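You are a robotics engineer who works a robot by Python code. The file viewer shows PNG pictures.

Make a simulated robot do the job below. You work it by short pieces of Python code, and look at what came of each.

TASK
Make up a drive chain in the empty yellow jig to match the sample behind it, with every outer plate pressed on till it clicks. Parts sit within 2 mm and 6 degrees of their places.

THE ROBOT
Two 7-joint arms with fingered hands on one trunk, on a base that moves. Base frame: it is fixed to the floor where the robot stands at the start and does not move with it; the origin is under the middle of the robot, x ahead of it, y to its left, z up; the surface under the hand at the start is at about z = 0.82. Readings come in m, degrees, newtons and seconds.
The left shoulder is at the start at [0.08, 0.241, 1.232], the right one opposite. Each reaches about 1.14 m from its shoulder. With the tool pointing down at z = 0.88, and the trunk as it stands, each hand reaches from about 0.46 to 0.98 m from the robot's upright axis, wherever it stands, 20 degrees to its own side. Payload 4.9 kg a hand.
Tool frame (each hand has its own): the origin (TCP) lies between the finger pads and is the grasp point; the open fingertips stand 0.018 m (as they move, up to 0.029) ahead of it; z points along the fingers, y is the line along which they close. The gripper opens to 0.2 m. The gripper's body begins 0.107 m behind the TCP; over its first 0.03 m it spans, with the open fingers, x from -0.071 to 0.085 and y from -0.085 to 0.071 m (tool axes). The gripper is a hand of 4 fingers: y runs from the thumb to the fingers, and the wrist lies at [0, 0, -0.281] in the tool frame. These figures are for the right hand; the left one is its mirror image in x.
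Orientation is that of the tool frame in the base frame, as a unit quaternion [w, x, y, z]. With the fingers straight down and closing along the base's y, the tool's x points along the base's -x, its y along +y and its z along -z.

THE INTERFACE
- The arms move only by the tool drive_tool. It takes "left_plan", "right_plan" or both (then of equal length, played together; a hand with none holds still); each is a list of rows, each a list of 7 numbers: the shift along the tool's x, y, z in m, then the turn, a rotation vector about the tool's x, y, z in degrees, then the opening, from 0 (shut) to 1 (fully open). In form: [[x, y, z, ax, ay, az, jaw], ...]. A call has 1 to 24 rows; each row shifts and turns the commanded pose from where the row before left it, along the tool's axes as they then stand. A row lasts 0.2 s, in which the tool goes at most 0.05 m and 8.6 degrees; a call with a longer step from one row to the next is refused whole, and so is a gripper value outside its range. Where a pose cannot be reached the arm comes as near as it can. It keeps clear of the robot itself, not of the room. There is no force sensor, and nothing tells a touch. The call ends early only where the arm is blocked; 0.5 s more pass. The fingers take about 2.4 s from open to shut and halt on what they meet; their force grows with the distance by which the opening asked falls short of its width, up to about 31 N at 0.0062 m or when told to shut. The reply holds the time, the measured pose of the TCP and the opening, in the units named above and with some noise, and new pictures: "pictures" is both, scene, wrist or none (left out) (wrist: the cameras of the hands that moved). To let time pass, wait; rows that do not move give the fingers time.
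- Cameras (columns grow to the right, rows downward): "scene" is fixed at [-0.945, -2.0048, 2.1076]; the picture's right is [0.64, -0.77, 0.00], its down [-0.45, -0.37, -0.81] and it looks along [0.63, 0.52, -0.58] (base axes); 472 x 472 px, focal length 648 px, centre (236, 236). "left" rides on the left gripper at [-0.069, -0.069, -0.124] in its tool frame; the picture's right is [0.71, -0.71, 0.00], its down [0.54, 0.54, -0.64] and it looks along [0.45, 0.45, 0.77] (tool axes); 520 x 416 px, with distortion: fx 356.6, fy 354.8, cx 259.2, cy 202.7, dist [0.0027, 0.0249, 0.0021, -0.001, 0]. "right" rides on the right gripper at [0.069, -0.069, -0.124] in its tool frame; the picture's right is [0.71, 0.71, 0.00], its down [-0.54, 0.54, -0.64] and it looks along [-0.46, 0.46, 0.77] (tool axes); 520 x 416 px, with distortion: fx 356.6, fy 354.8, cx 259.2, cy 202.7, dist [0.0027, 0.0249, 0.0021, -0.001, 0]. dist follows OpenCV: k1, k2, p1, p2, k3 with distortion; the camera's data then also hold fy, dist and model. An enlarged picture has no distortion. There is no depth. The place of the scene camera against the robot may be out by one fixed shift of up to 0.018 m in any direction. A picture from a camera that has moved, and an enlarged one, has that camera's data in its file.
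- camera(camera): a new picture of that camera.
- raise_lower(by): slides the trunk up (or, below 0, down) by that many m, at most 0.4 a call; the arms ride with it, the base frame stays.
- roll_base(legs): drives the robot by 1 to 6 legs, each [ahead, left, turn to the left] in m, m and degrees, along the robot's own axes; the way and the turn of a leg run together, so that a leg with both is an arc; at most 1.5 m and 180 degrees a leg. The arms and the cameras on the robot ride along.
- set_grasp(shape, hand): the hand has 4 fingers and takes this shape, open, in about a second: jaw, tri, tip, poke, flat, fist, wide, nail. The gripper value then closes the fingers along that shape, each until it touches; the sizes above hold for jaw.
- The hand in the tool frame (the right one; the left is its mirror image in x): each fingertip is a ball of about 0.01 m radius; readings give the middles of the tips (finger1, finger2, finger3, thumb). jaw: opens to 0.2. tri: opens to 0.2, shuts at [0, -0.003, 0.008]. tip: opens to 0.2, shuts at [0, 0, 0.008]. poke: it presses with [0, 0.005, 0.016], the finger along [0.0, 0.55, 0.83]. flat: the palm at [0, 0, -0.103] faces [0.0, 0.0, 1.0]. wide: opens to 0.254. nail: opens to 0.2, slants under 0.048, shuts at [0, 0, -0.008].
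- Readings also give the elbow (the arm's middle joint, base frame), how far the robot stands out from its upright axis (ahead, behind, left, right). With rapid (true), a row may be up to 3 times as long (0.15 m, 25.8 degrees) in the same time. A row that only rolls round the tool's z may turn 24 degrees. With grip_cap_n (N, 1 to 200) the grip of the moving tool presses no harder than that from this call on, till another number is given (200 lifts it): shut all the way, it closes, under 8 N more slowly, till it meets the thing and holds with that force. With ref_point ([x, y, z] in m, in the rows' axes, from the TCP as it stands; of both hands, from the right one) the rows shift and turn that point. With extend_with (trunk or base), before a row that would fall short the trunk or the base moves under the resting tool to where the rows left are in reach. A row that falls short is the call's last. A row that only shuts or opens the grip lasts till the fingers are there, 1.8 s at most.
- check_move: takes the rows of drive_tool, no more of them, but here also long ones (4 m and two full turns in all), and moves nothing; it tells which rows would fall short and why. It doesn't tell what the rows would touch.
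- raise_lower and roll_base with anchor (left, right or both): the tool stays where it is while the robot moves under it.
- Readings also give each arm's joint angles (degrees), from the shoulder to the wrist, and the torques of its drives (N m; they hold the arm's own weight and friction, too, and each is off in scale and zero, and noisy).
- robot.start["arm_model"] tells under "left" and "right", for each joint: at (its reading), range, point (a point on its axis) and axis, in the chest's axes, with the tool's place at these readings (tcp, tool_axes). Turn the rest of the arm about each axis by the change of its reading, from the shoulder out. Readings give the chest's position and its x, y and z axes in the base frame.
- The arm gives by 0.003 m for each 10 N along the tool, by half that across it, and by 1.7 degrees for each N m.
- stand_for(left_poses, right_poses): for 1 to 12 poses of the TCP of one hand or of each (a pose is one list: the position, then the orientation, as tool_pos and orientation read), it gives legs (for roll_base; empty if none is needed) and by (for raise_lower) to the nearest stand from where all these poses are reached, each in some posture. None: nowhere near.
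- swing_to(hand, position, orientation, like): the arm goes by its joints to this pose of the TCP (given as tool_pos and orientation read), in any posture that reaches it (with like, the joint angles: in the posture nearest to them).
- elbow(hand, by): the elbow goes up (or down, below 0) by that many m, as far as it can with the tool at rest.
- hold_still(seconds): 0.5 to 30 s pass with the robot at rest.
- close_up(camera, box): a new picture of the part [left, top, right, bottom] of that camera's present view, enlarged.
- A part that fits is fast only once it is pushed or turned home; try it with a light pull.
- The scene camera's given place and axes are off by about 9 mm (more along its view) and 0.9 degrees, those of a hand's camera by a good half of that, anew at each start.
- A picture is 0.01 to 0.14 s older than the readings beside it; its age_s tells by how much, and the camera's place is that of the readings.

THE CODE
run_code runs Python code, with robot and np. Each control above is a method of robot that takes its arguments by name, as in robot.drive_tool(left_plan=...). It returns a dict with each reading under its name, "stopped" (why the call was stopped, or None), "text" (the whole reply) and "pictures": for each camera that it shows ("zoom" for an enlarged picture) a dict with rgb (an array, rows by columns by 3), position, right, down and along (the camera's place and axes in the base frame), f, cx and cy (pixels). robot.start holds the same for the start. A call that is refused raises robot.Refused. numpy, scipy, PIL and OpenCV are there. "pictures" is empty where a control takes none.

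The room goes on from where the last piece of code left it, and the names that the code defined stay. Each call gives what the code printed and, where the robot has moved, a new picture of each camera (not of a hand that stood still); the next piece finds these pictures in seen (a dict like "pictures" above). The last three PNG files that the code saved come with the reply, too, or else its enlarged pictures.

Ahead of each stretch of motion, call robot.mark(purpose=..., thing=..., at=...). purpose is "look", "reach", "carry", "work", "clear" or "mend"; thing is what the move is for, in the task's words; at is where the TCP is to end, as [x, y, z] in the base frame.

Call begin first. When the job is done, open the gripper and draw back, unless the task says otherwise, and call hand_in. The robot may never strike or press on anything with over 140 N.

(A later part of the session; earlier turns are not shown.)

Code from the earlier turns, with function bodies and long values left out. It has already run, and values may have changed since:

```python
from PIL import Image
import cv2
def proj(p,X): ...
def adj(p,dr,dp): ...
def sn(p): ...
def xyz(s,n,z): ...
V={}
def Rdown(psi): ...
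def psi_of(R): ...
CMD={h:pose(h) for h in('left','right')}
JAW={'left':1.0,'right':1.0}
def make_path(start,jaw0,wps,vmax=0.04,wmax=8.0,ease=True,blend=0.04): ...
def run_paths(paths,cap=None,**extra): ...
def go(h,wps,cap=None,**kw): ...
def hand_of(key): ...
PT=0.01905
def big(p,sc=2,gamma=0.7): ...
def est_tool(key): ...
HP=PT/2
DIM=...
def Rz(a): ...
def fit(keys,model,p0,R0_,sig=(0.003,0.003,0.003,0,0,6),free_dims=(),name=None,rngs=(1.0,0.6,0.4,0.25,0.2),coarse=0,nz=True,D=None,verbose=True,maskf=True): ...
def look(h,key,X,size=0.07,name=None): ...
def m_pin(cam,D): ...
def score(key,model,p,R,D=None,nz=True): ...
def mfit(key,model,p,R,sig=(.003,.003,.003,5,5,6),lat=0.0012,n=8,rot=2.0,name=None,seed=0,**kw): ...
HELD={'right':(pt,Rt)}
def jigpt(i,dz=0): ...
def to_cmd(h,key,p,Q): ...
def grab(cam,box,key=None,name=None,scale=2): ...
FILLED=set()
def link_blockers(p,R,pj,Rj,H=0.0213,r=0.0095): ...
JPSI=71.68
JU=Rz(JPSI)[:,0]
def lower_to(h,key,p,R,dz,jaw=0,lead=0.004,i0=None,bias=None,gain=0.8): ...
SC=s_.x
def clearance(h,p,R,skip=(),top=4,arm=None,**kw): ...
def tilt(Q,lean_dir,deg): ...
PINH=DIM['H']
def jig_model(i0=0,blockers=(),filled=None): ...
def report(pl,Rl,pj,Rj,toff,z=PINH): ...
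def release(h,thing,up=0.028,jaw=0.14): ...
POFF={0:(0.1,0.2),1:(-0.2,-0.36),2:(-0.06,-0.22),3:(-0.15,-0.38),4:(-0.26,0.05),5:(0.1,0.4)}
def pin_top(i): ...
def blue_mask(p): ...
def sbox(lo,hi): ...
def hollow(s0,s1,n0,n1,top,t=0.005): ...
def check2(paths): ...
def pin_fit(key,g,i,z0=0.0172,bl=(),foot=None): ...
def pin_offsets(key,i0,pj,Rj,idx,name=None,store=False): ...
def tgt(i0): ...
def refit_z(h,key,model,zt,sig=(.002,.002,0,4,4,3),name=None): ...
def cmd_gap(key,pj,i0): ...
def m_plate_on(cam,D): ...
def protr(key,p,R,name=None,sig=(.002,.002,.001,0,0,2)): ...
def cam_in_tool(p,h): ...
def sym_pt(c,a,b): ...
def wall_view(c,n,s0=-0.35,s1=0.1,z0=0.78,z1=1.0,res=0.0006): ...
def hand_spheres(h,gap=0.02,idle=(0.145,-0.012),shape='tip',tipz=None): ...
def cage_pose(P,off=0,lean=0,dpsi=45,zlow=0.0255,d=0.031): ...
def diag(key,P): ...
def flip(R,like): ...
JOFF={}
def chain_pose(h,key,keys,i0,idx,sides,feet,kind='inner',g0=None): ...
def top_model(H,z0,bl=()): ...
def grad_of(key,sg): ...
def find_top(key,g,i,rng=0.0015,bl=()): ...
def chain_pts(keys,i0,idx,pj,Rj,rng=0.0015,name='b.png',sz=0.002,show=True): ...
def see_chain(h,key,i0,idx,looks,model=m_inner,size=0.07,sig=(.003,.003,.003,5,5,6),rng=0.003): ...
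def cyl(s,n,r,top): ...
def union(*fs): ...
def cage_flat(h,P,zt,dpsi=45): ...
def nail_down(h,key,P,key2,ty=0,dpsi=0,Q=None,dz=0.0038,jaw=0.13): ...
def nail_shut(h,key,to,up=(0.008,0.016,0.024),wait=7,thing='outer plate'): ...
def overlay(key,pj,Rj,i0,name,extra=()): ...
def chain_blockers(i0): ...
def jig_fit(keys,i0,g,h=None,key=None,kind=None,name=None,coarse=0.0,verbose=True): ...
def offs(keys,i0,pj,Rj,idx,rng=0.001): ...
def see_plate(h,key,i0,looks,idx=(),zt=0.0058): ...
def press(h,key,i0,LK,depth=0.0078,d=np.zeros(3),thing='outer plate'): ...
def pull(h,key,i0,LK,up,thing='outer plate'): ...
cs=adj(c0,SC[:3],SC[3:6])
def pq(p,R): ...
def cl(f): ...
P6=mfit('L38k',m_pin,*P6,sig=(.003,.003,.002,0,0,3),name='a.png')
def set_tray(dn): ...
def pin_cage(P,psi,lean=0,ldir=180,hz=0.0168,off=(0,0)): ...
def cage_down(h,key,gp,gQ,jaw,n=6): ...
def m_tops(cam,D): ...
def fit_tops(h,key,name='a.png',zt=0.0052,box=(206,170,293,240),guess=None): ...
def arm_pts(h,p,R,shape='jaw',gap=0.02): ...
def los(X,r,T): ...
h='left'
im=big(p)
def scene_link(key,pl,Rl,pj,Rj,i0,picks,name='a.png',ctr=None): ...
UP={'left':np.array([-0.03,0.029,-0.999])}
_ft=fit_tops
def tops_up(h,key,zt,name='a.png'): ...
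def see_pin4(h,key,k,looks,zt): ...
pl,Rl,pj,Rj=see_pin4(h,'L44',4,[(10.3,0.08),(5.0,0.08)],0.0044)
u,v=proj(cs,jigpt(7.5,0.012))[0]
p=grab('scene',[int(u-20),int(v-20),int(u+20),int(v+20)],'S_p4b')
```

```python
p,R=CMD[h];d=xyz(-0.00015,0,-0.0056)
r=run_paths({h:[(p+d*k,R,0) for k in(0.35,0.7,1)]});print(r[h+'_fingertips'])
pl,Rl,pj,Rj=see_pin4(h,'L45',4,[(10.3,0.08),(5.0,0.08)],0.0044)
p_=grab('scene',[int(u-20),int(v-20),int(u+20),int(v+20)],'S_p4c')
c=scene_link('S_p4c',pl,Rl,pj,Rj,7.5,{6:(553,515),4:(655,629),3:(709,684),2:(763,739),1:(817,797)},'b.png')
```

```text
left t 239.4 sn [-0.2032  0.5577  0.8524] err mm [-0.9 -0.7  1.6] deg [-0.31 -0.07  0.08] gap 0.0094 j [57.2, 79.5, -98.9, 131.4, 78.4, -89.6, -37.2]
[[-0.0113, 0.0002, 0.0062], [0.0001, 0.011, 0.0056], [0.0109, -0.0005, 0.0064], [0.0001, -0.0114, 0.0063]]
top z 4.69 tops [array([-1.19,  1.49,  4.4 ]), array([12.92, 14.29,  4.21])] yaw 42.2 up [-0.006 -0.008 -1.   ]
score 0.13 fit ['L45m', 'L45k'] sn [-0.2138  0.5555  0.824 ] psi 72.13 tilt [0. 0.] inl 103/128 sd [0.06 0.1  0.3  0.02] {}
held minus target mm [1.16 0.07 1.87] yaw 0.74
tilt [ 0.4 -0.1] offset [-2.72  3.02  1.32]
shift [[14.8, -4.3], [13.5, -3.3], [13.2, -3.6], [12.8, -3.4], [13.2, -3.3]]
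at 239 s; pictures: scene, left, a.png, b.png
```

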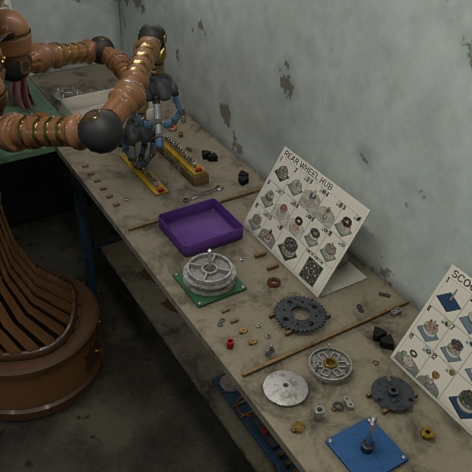

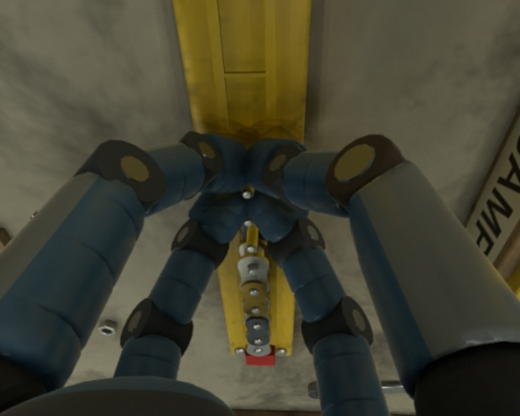

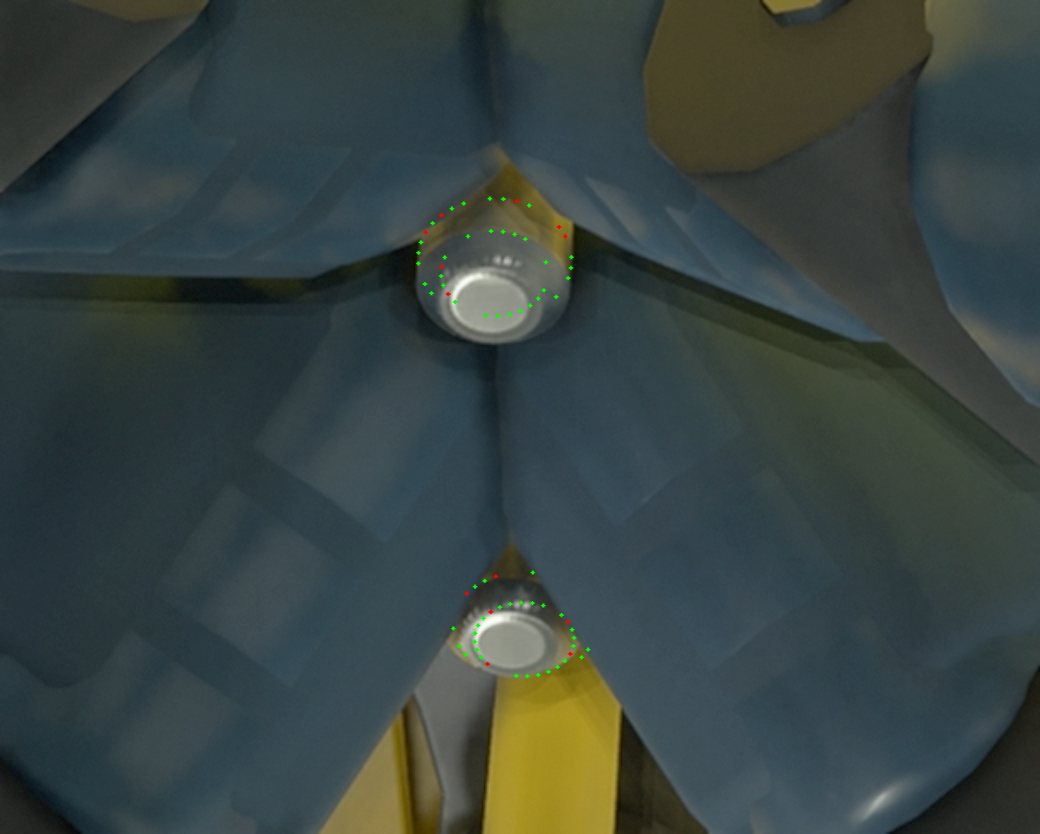

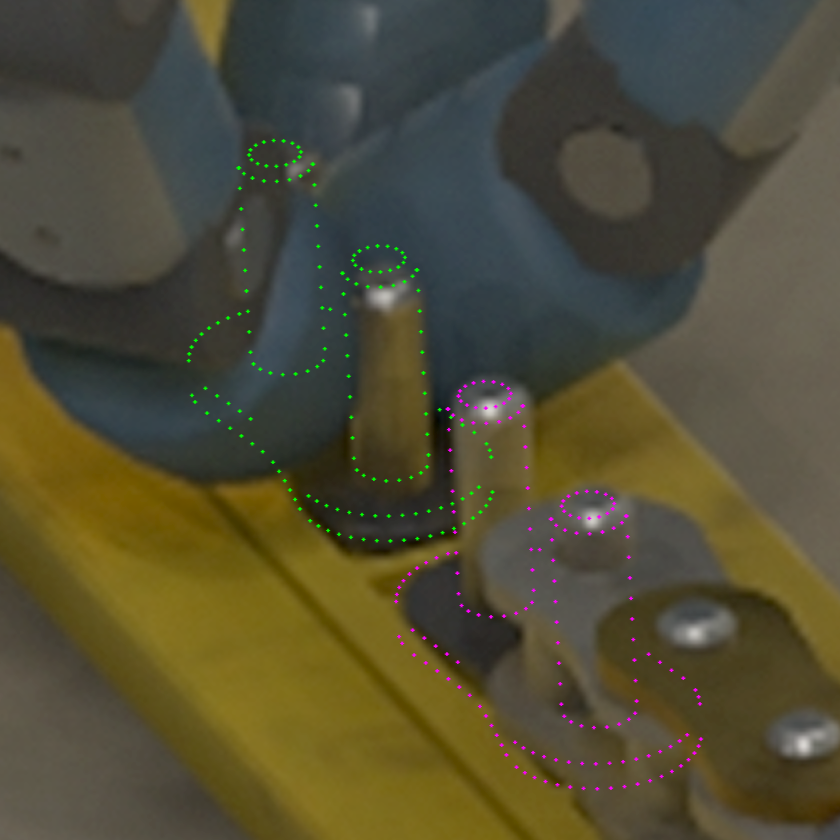

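```python
robot.mark(purpose='mend',thing='pin link resting on the pocket end',at=list(CMD[h][0]+xyz(-0.0017,0,0)))
p,R=CMD[h]
r=run_paths({h:[(p+xyz(-0.0008,0,0.0008),R,0),(p+xyz(-0.0017,0,0.0008),R,0),(p+xyz(-0.0018,0,0.0),R,0)]});print(r[h+'_fingertips'])
pl,Rl,pj,Rj=see_pin4(h,'L46',4,[(10.3,0.08),(5.0,0.08),(1,0.08)],0.0044)
p_=grab('scene',[int(u-20),int(v-20),int(u+20),int(v+20)],'S_p4d')
c=scene_link('S_p4d',pj,Rj,pj,Rj,7.5,{6:(553,515),4:(655,629),3:(709,684),2:(763,739),1:(817,797)},'b.png')
```

```text
left t 240.2 sn [-0.2054  0.5592  0.8515] err mm [ 0.4 -1.5  0.7] deg [-0.09  0.06  0.17] gap 0.0094 j [56.9, 79.5, -98.9, 131.2, 78.5, -89.7, -37.2]
[[-0.0108, -0.0002, 0.0073], [0.0001, 0.011, 0.0056], [0.0097, -0.0004, 0.0053], [0.0001, -0.0114, 0.0063]]
top z 4.86 tops [array([-1.31,  1.45,  4.4 ]), array([12.88, 14.16,  4.1 ])] yaw 41.8 up [ 0.018 -0.044 -0.999]
score 0.10 fit ['L46q', 'L46m', 'L46k'] sn [-0.2109  0.5567  0.8263] psi 71.92 tilt [0. 0.] inl 139/188 sd [0.06 0.09 0.24 0.02] {}
held minus target mm [-3.15 -0.61 -0.11] yaw 1.18
tilt [ 0.3 -0.1] offset [-5.37  3.76 -0.66]
shift [[15.6, 6.9], [14.7, 8.0], [14.7, 7.6], [14.5, 7.8], [15.1, 8.0]]
at 240 s; pictures: scene, a.png, b.png
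```

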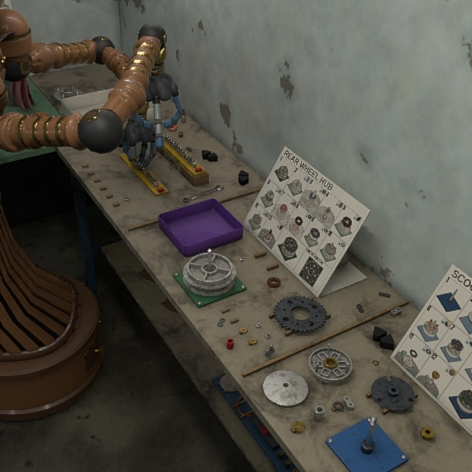

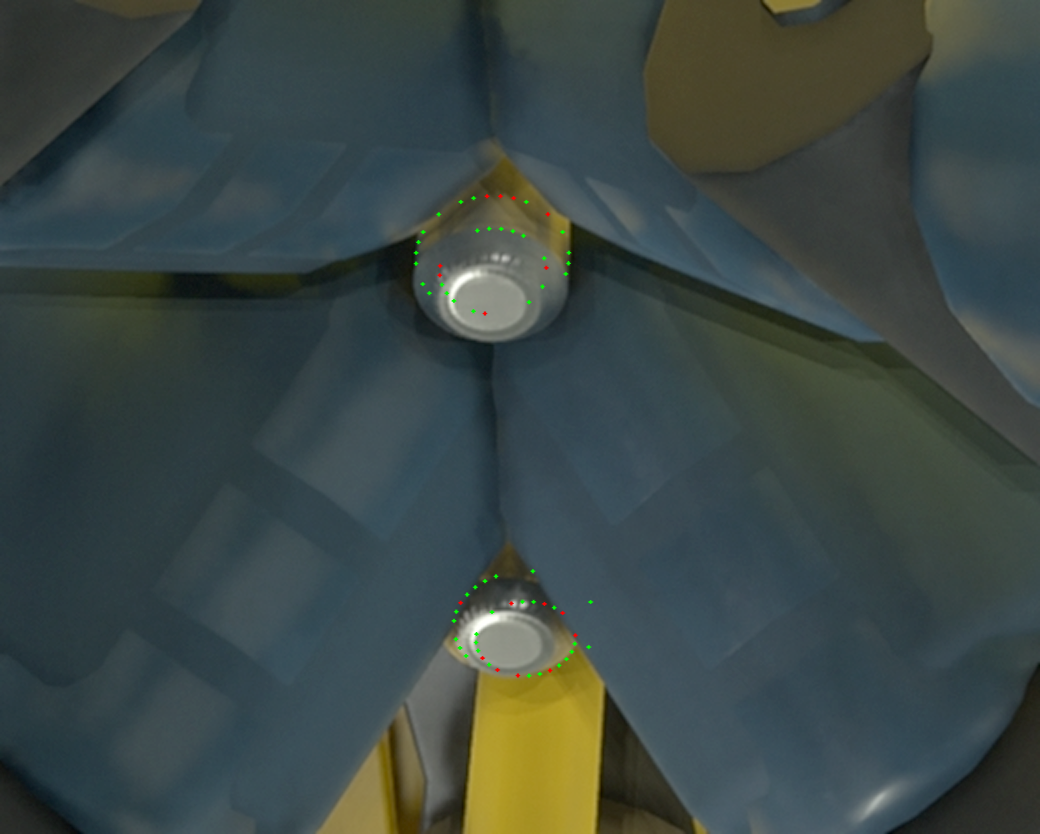

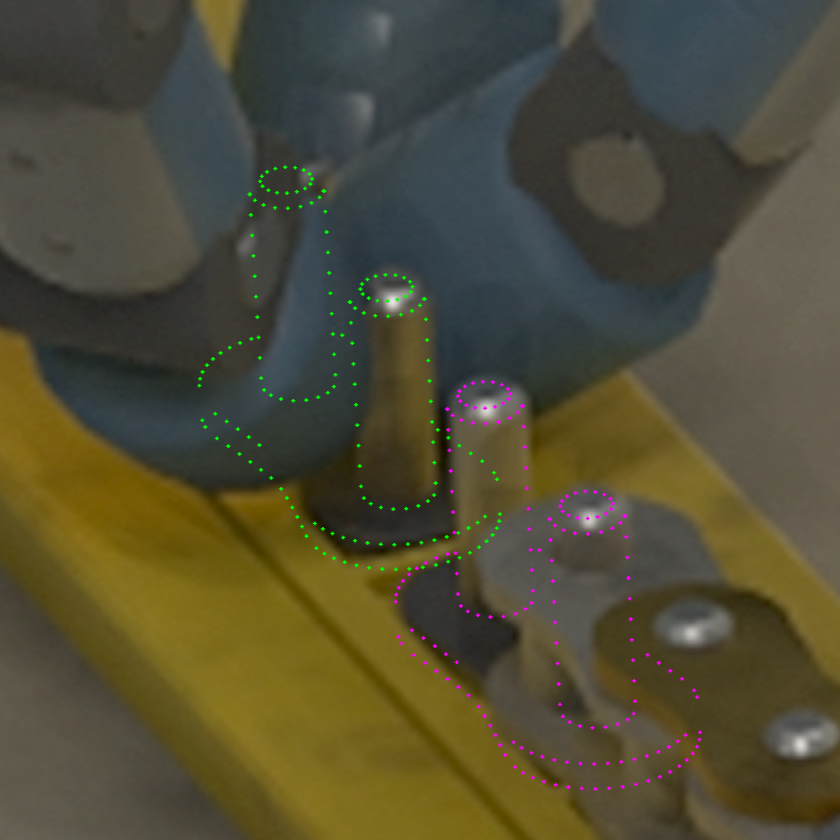

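```python
r=release(h,'pin link',up=0.03,jaw=0.11)
FILLED.add(4)
look(h,'L47',jigpt(7.5,0.01)+JOFF[h],0.06)
p_=grab('scene',[int(u-20),int(v-20),int(u+20),int(v+20)],'S_p4e')
c=scene_link('S_p4e',pj,Rj,pj,Rj,7.5,{6:(553,515),4:(655,629),3:(709,684),2:(763,739),1:(817,797)},'b.png')
pl,Rl=mfit('L47',m_pin,pj,Rj,name='a.png',coarse=0.003)
```

```text
left t 242.5 sn [-0.2053  0.5607  0.8807] err mm [ 1.9 -1.9 -0.1] deg [-0.25  0.03  0.17] gap 0.0231 j [56.6, 81.0, -95.4, 131.8, 81.9, -91.3, -36.7]
shift [[15.6, 6.9], [14.7, 8.0], [14.7, 7.6], [14.5, 7.8], [15.1, 8.0]]
score 0.61 fit ['L47'] sn [-0.2117  0.5555  0.8284] psi 70.98 tilt [ 4.  -1.6] inl 120/157 sd [0.09 0.18 0.3  0.16 0.14 0.1 ] {}
at 242 s; pictures: scene, left, b.png, a.png
```

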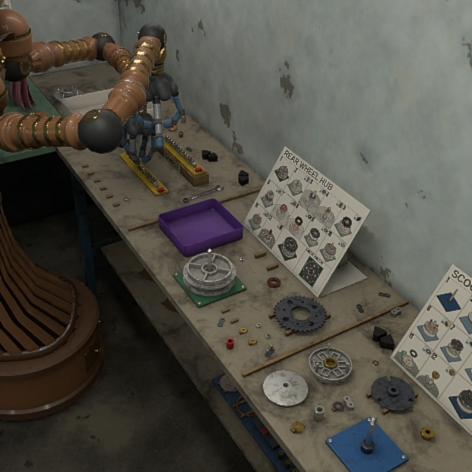

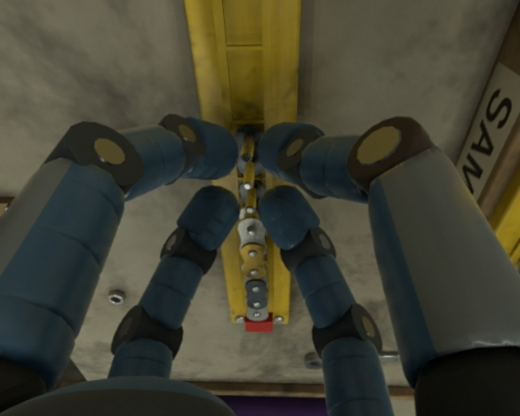

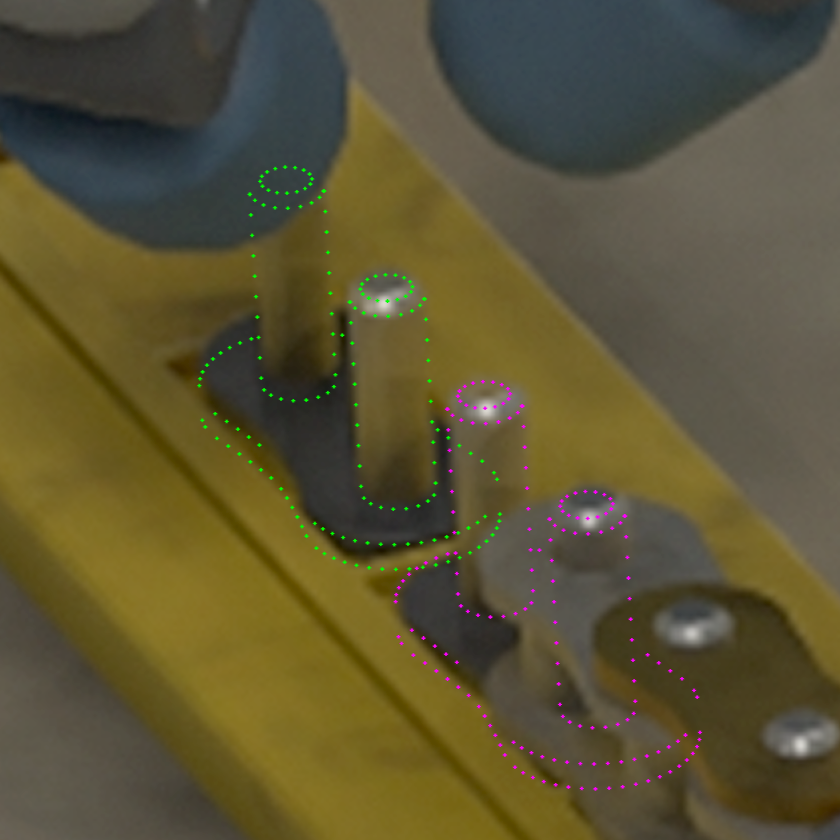

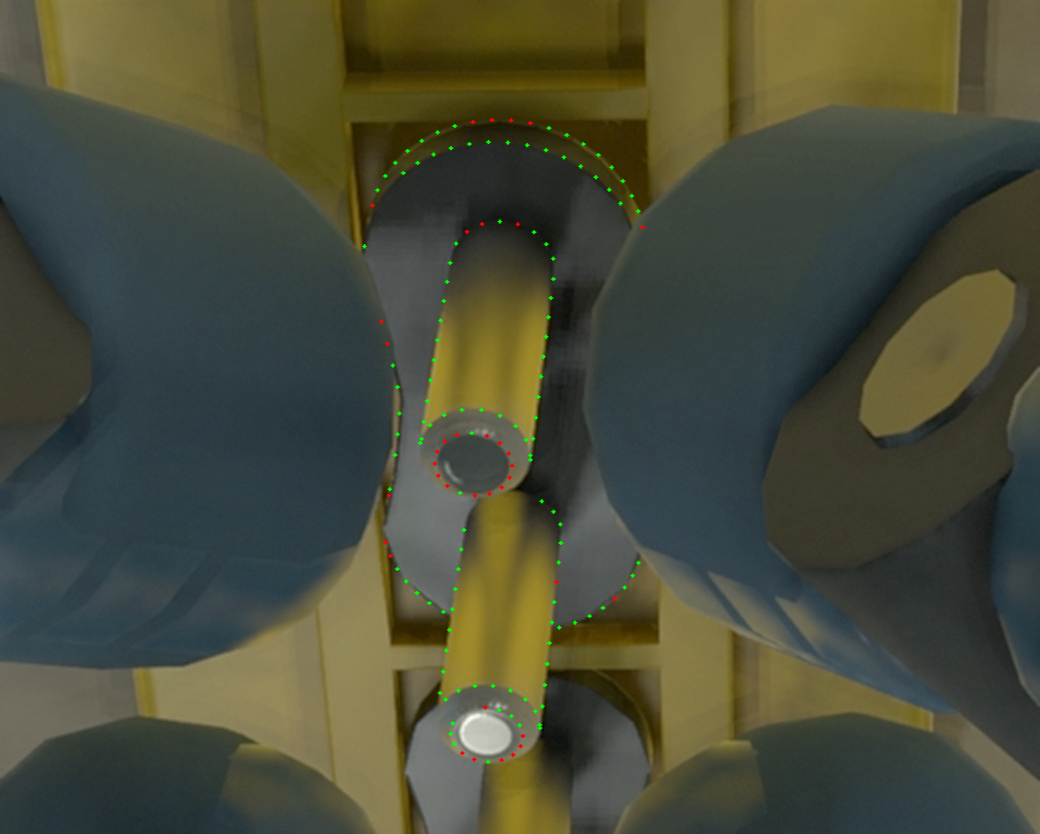

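```python
look(h,'L47k',jigpt(9.5,0.004)+JOFF[h],0.09);look(h,'L47m',jigpt(5,0.004)+JOFF[h],0.09)
def mjl(pl,Rl,i0,g): return jig_model(i0,link_blockers(pl,Rl,g,Rz(JPSI))+chain_blockers(i0))
pj,Rj=jig_fit(['L47k','L47m'],7.5,jigpt(7.5,0.001)+JOFF[h],name='b.png',coarse=0.003)
pj,Rj=fit(['L47m','L47k','L47'],mjl(pl,Rl,7.5,pj),pj,Rj,sig=(.002,.002,.003,0,0,1),rngs=(0.3,0.2),name='c.png')
print('link in pocket',np.round(Rj.T@(pl-pj)*1e3,2),'yaw %.2f'%(psi_of(Rl)-psi_of(Rj)))
for nm,x in dict(near=[HP+DIM['R'],0,0],far=[-HP-DIM['R'],0,0],nl=[HP,DIM['R'],0],nr=[HP,-DIM['R'],0],fl=[-HP,DIM['R'],0],fr=[-HP,-DIM['R'],0]).items(): print(nm,np.round(Rj.T@(pl+Rl@x-pj)*1e3,2))
look(h,'L47q',pl+Rl@[0.013,0,0.002],0.03,'a.png')
```

```text
score 0.28 fit ['L47m', 'L47k'] sn [-0.2128  0.5553  0.8267] psi 72.00 tilt [0. 0.] inl 130/156 sd [0.04 0.06 0.16 0.03] {}
fit ['L47m', 'L47k', 'L47'] sn [-0.2129  0.5553  0.8267] psi 72.00 tilt [0. 0.] inl 173/208 sd [0.04 0.06 0.13 0.03] {}
link in pocket [ 1.11 -0.13  1.71] yaw -1.02
near [18.54 -0.44  2.94]
far [-16.31   0.18   0.48]
nl [10.77  7.65  2.16]
nr [10.46 -8.24  2.6 ]
fl [-8.23  7.99  0.82]
fr [-8.54 -7.9   1.26]
at 242 s; pictures: b.png, c.png, a.png
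```

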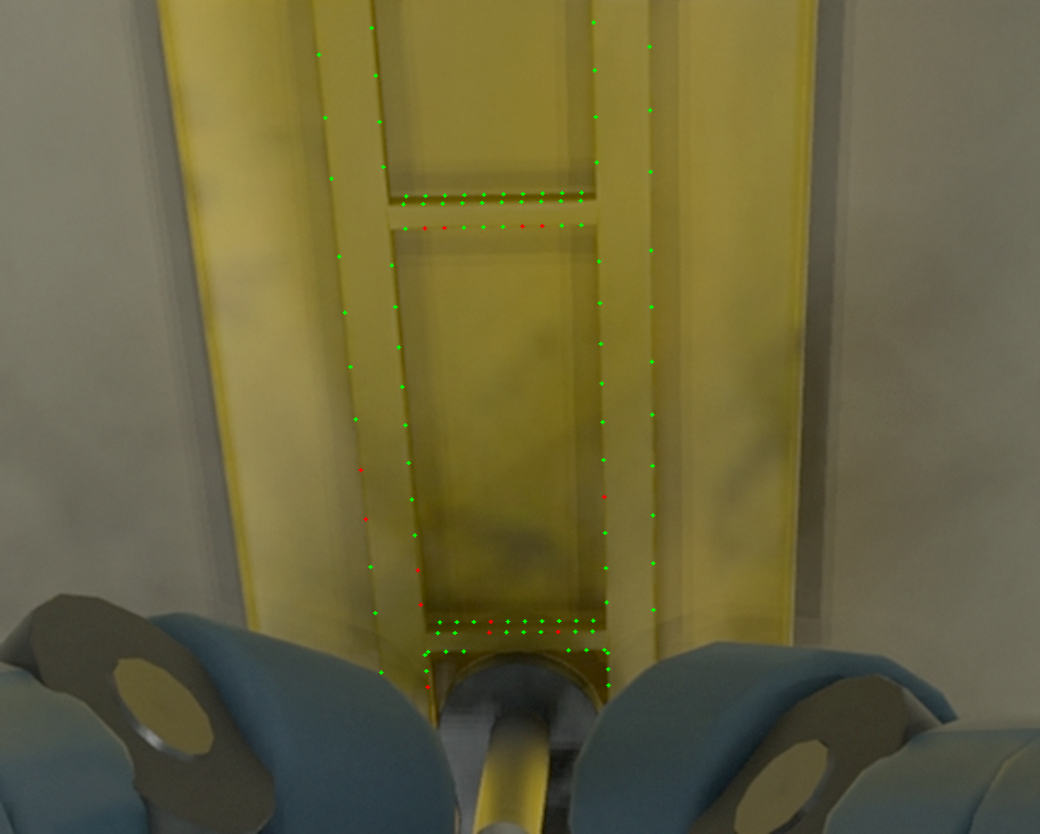

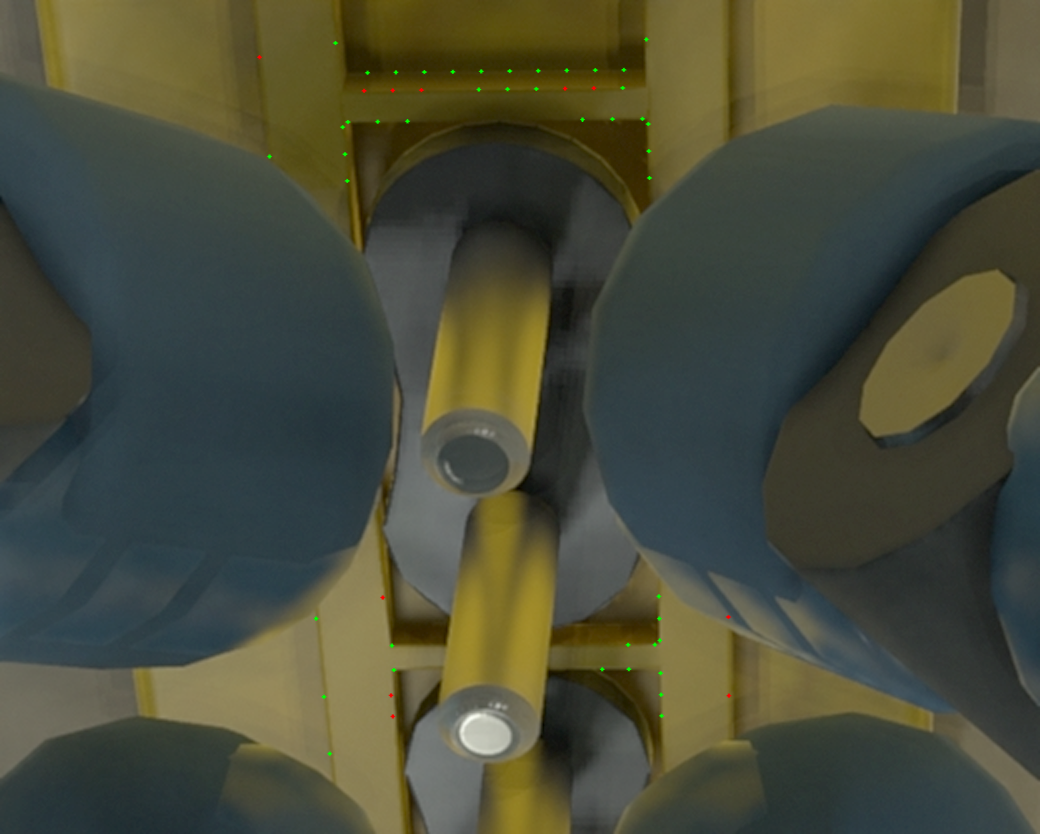

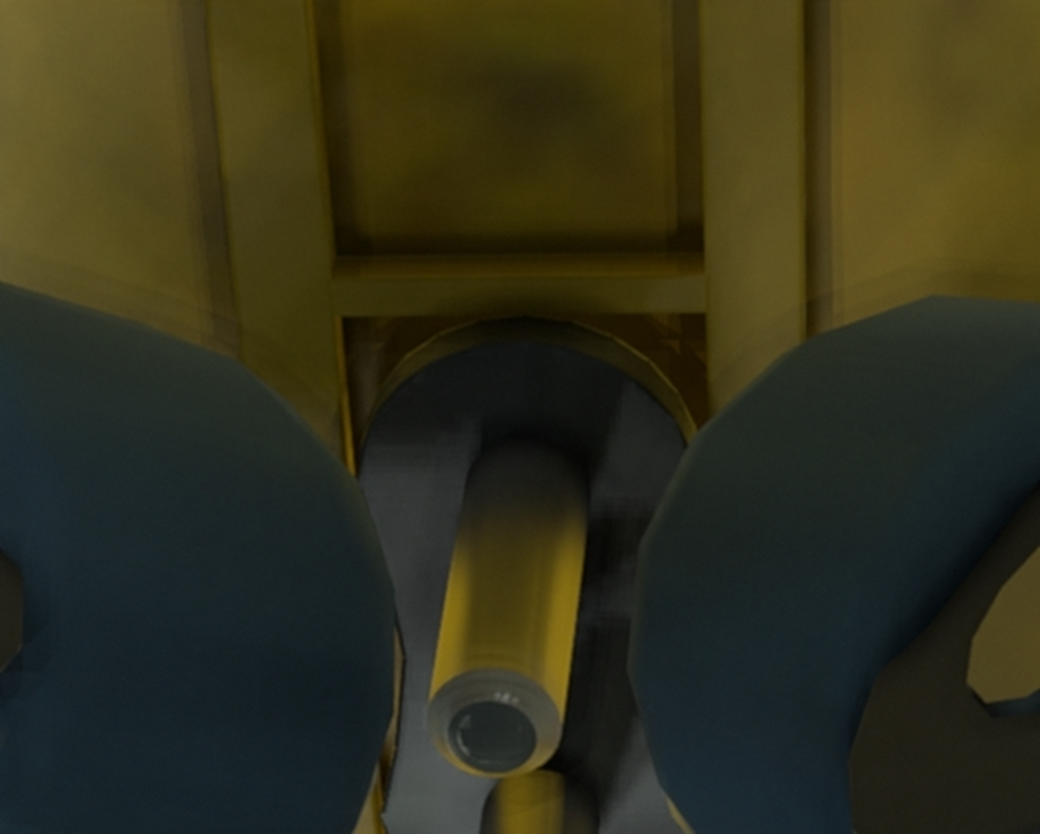

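```python
cen=np.array([-0.0009,0.0014,0.0115]);Qn=Rdown(JPSI+180+43)
def at_(x,z): return to_cmd(h,'L47',pj+Rj@[x,0,z]-Qn@cen,Qn)
a,aQ=at_(0.0305,0.036);b,_=at_(0.0298,0.0168);e,_=at_(0.0257,0.0168)
print(np.round(sn(CMD[h][0]),4),np.round(sn(a),4),np.round(sn(b),4),np.round(sn(e),4))
wps=[(a+[0,0,0.004],aQ,0,0.012),(b,aQ,0,0.008)]
path=make_path(CMD[h],JAW[h],wps)+[(b+(e-b)*k,aQ,0) for k in(0.5,1)]
for q_,_,j_ in path: print(np.round(Rj.T@(q_-b)*1e3,1),round(j_,3))
robot.mark(purpose='mend',thing='nudge the pin link into its pocket',at=list(e))
r=run_paths({h:path});print(r[h+'_fingertips'])
grab(h,[206,170,293,240],'L48','a.png')
p_=grab('scene',[int(u-20),int(v-20),int(u+20),int(v+20)],'S_p4f')
c=scene_link('S_p4f',pj,Rj,pj,Rj,7.5,{6:(553,515),4:(655,629),3:(709,684),2:(763,739),1:(817,797)},'b.png')
```

```text
[-0.204   0.5583  0.8808] [-0.1812  0.5559  0.8738] [-0.1819  0.5559  0.8546] [-0.186   0.556   0.8546]
[-18.8  -1.9  25.7] 0.094
[-9.6 -1.  24.5] 0.05
[-1.5 -0.2 21.7] 0.011
[ 0.5  0.  15.7] 0.0
[0.3 0.  8.5] 0.0
[ 0.1 -0.   2.3] 0.0
[0. 0. 0.] 0
[-2.1 -0.   0. ] 0
[-4.1 -0.   0. ] 0
left t 244.5 sn [-0.1861  0.5568  0.8548] err mm [ 0.8 -0.4  0.2] deg [ 0.17 -0.05 -0.12] gap 0.0002 j [58.9, 80.5, -99.7, 134.1, 76.5, -90.0, -36.6]
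[[-0.011, 0.001, 0.0088], [-0.0003, 0.0116, 0.009], [0.011, 0.0002, 0.0091], [0.0002, -0.0099, 0.0093]]
shift [[17.1, 4.3], [16.0, 5.3], [15.8, 5.0], [15.5, 5.1], [16.0, 5.3]]
at 245 s; pictures: scene, left, a.png, b.png
```

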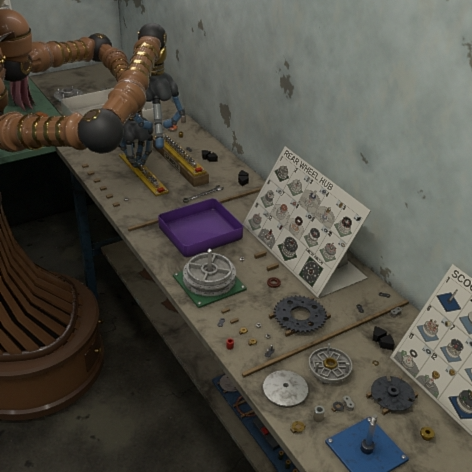

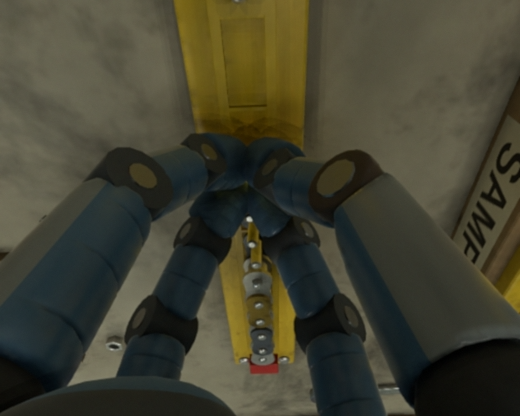

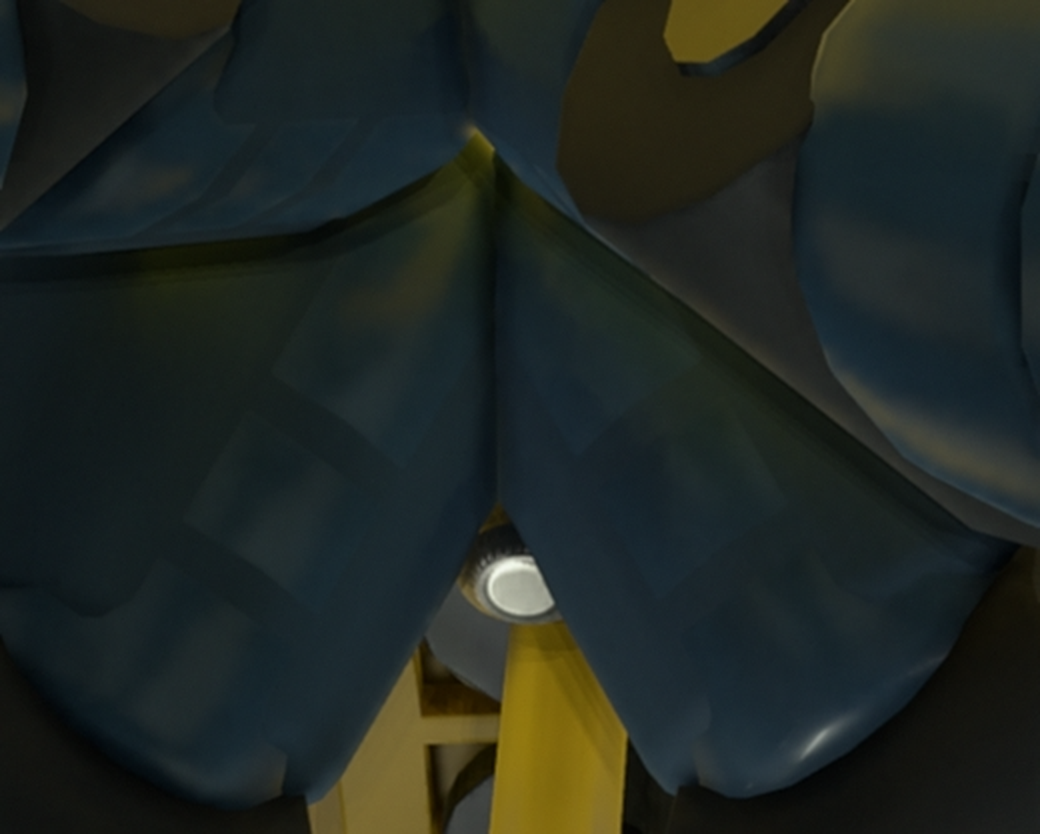

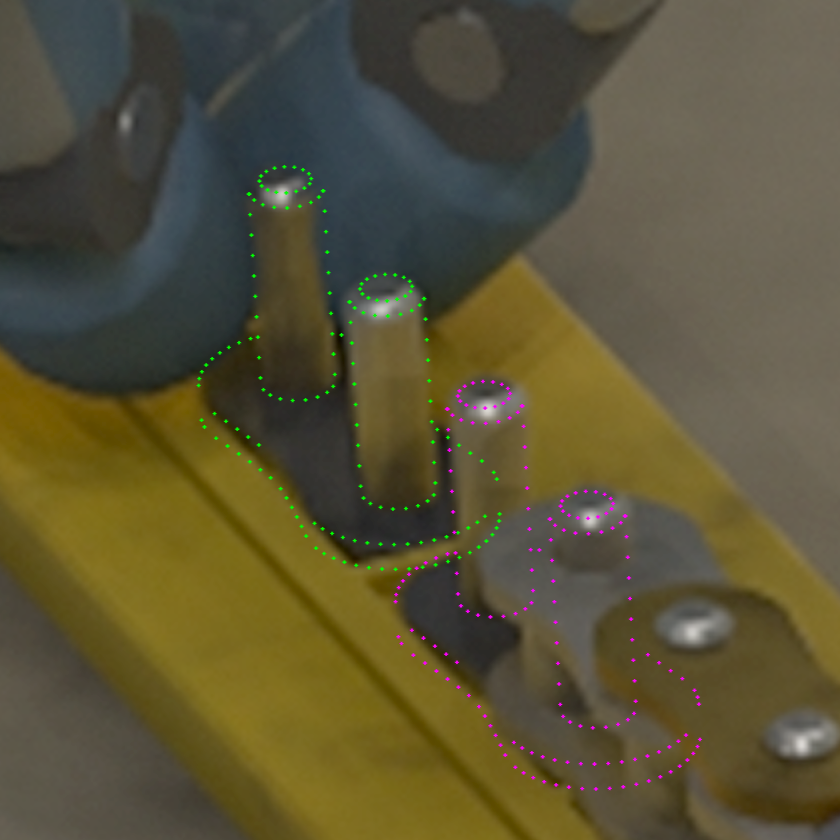

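```python
look(h,'L48k',jigpt(11.2,0.004)+JOFF[h],0.08);look(h,'L48m',jigpt(6,0.012)+JOFF[h],0.07);look(h,'L48q',jigpt(1,0.008)+JOFF[h],0.08)
ZJ={'left':0.8265}
def jig_fit2(keys,i0,g,name='b.png',bl=(),zs=0.0005,span=0.003):
    """jig edges with the floor height known; tries several starts along the jig"""
    mj=jig_model(i0,chain_blockers(i0)+list(bl));g=np.r_[g[:2],ZJ[hand_of(keys[0])]];out=[]
    g=fit(keys,mj,g,Rz(JPSI+0.2),sig=(.002,.002,0,0,0,0),rngs=(0.6,),coarse=span,verbose=False)[0]
    for dx in(0,0.0008,-0.0008,0.0016,-0.0016):
        q=fit(keys,mj,g+JU*dx,Rz(JPSI+0.2),sig=(.002,.002,zs,0,0,0.5),rngs=(0.6,0.4,0.25,0.2),verbose=False);out.append((np.mean([score(k,mj,*q) for k in keys]),q))
    print([(round(s,3),round(sn(q[0])[0]*1e3,1)) for s,q in out]);q=max(out,key=lambda a:a[0])[1]
    return fit(keys[::-1],mj,*q,sig=(.002,.002,zs,0,0,0.5),rngs=(0.2,0.2),name=name)
pj,Rj=jig_fit2(['L48k','L48m','L48q'],7.5,pj)
fit(['L48m'],jig_model(7.5,chain_blockers(7.5)),pj,Rj,sig=(1e-6,0,0,0,0,0),rngs=(0.2,),name='a.png',verbose=False)
o=offs(['L48m','L48q'],7.5,pj,Rj,range(9),rng=0.0012)
```

```text
[(np.float64(0.134), np.float64(-215.5)), (np.float64(0.122), np.float64(-214.6)), (np.float64(0.122), np.float64(-216.5)), (np.float64(0.123), np.float64(-213.6)), (np.float64(0.12), np.float64(-217.1))]
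fit ['L48q', 'L48m', 'L48k'] sn [-0.2155  0.5556  0.8255] psi 72.01 tilt [0. 0.] inl 143/157 sd [0.04 0.09 0.2  0.01] {}
L48m {0: (-0.73, 0.71), 1: (-0.93, -0.08), 2: (-0.92, -0.15), 3: (-1.25, 0.25), 4: (-1.19, 0.57), 5: (-0.33, 0.19), 6: (-0.47, 0.31), 7: (0.67, 1.04), 8: (0.4, 0.32)}
at 245 s; pictures: b.png, a.png
```

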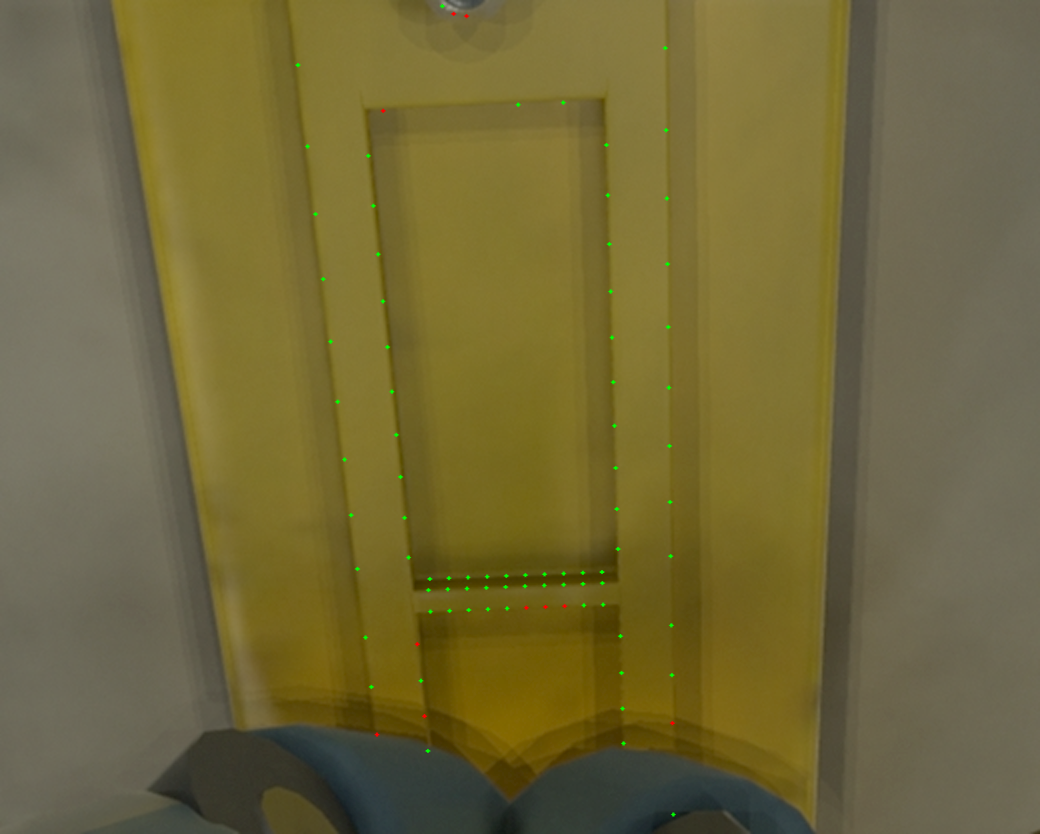

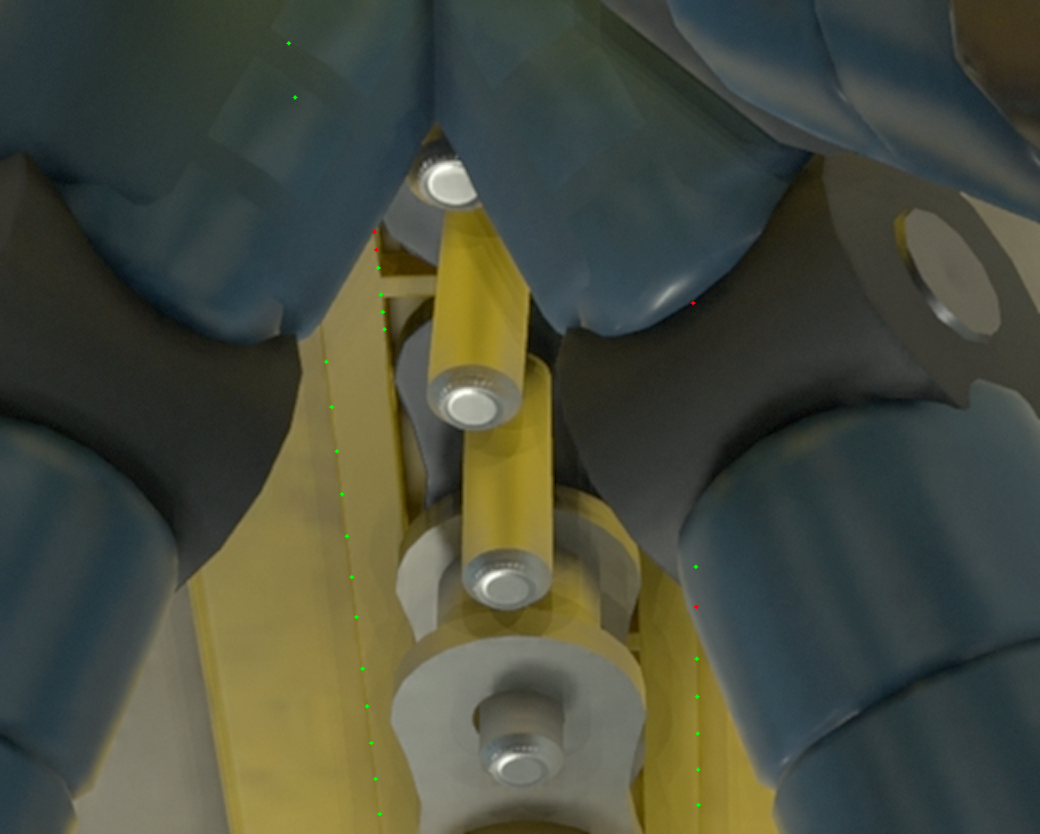

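```python
p,R=CMD[h];to=p+xyz(0.004,0,0.04)
robot.mark(purpose='clear',thing='pin link',at=list(to))
r=go(h,[(p+xyz(0.003,0,0.004),R,0,0.004),(p+xyz(0.004,0,0.02),R,0.01,0.015),(to,R,0.10,0.02)])
look(h,'L49',jigpt(7.5,0.01)+JOFF[h],0.06)
pl,Rl=mfit('L49',m_pin,pj,Rj,name='a.png',coarse=0.003)
look(h,'L49k',jigpt(10.3,0.004)+JOFF[h],0.09);look(h,'L49m',jigpt(4,0.004)+JOFF[h],0.1)
pj,Rj=jig_fit2(['L49k','L49m','L49'],7.5,pj,bl=link_blockers(pl,Rl,pj,Rj))
print('link in pocket',np.round(Rj.T@(pl-pj)*1e3,2),'yaw %.2f'%(psi_of(Rl)-psi_of(Rj)))
o=offs(['L49','L49m'],7.5,pj,Rj,range(9),rng=0.0012)
```

```text
left t 246.0 sn [-0.1826  0.5565  0.8948] err mm [ 0.3 -0.7  0.2] deg [ 0.07  0.01 -0.12] gap 0.0188 j [59.4, 82.8, -94.8, 135.6, 81.5, -92.1, -36.3]
score 0.55 fit ['L49'] sn [-0.2144  0.5557  0.8255] psi 72.20 tilt [ 0.8 -0.2] inl 100/127 sd [0.12 0.27 0.44 0.2  0.17 0.14] {}
[(np.float64(0.167), np.float64(-213.9)), (np.float64(0.132), np.float64(-213.2)), (np.float64(0.113), np.float64(-214.6)), (np.float64(0.145), np.float64(-211.9)), (np.float64(0.115), np.float64(-215.6))]
fit ['L49', 'L49m', 'L49k'] sn [-0.2139  0.556   0.8254] psi 71.91 tilt [0. 0.] inl 145/186 sd [0.04 0.08 0.16 0.02] {}
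link in pocket [-0.43  0.33  0.11] yaw 0.29
L49 {3: (-0.06, 0.07), 4: (0.0, 0.39), 5: (0.89, 0.14), 6: (0.19, 0.21), 7: (-0.74, 0.33), 8: (-0.78, 0.44)}
at 246 s; pictures: scene, left, a.png, b.png
```

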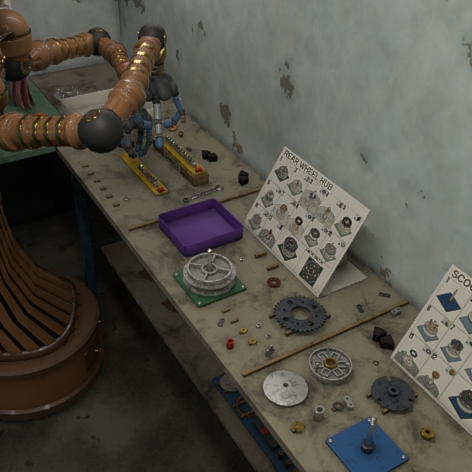

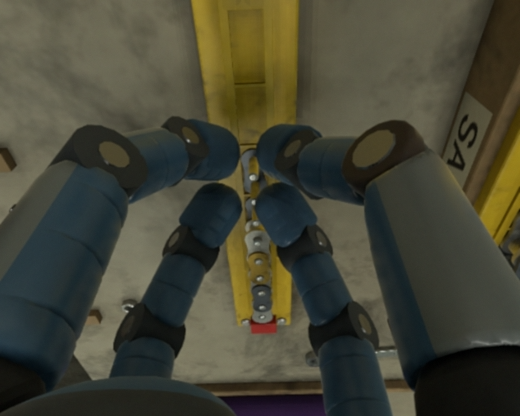

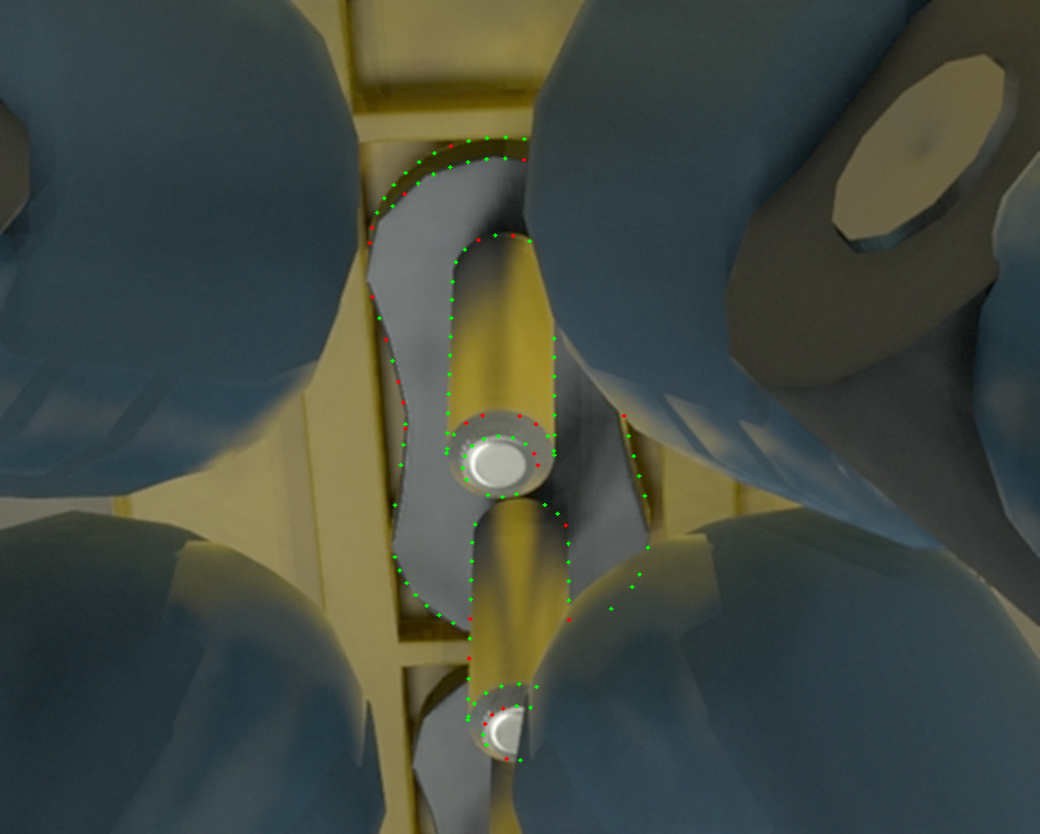

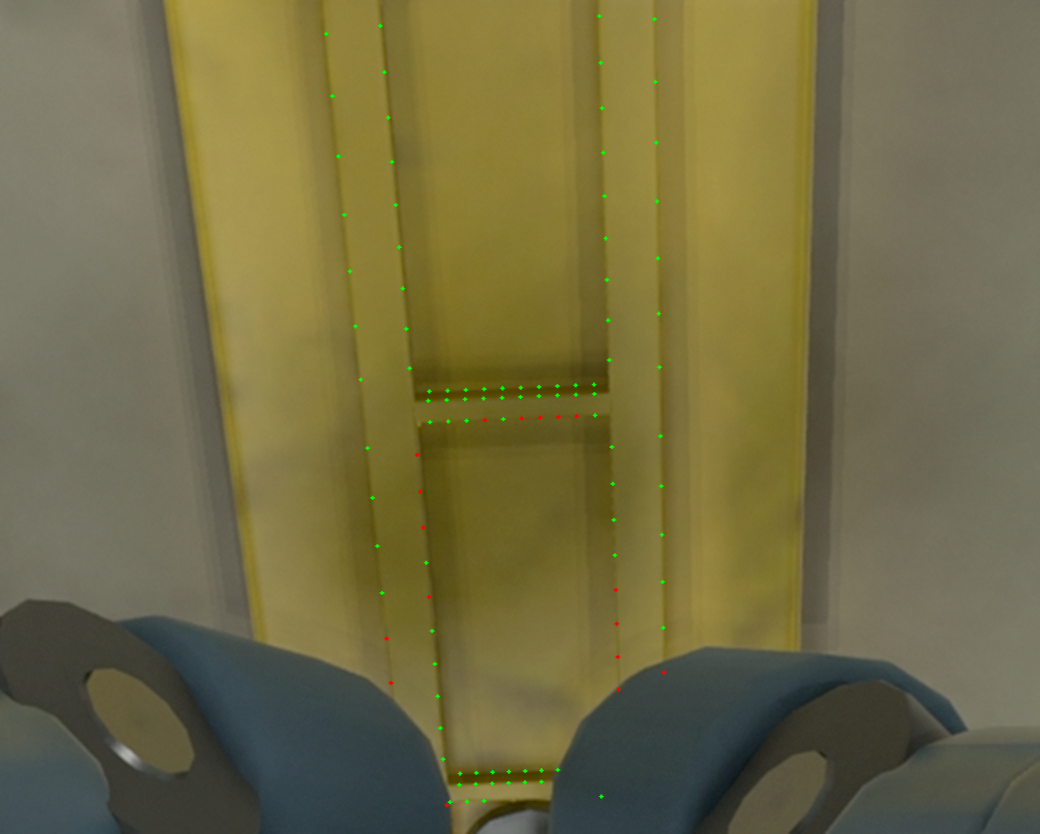

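```python
POFF.update({3:(0.0,0.0),4:(0.0,0.3),5:(0.3,0.15),6:(0.3,0.2),7:(-0.6,0.33),8:(-0.6,0.42)});ZJ['left']=0.8257
P6=(P6[0],flip(P6[1],Rz(-50)));print(psi_of(P6[1]),np.round(sn(P6[0]-P6[1][:,0]*HP),4))
CEN4={'left':np.array([-0.0004,0.0012,0.0115]),'right':np.array([-0.0006,0.0004,0.0115])}
def pin1(h,P,psi,lean=0,ldir=180,hz=0.0155,along=0):
    Q=tilt(Rdown(psi),ldir,lean);return P[0]+P[1]@[-HP+along,0,hz]-Q@CEN4[h],Q
for psi in(-5.65,-2,1):
    for lean in(2,4,6): print(psi,lean,clearance(h,*pin1(h,P6,psi,lean),gap=0.012,shape='jaw'))
```

```text
-50.654457140430196 [0.3843 0.8793 0.8161]
-5.65 2 wall 1 table 4 white 7 bear2 23
-5.65 4 table 3 wall 3 white 5 bear2 23
-5.65 6 table 3 white 4 wall 5 bear2 22
-2 2 wall 2 table 4 white 8 bear2 23
-2 4 table 3 wall 4 white 6 bear2 23
-2 6 table 3 white 4 wall 6 bear2 22
1 2 wall 3 table 4 white 9 bear2 23
1 4 table 3 wall 5 white 7 bear2 23
1 6 table 3 white 5 wall 7 bear2 22
at 246 s; pictures: none, as the robot has not moved
```

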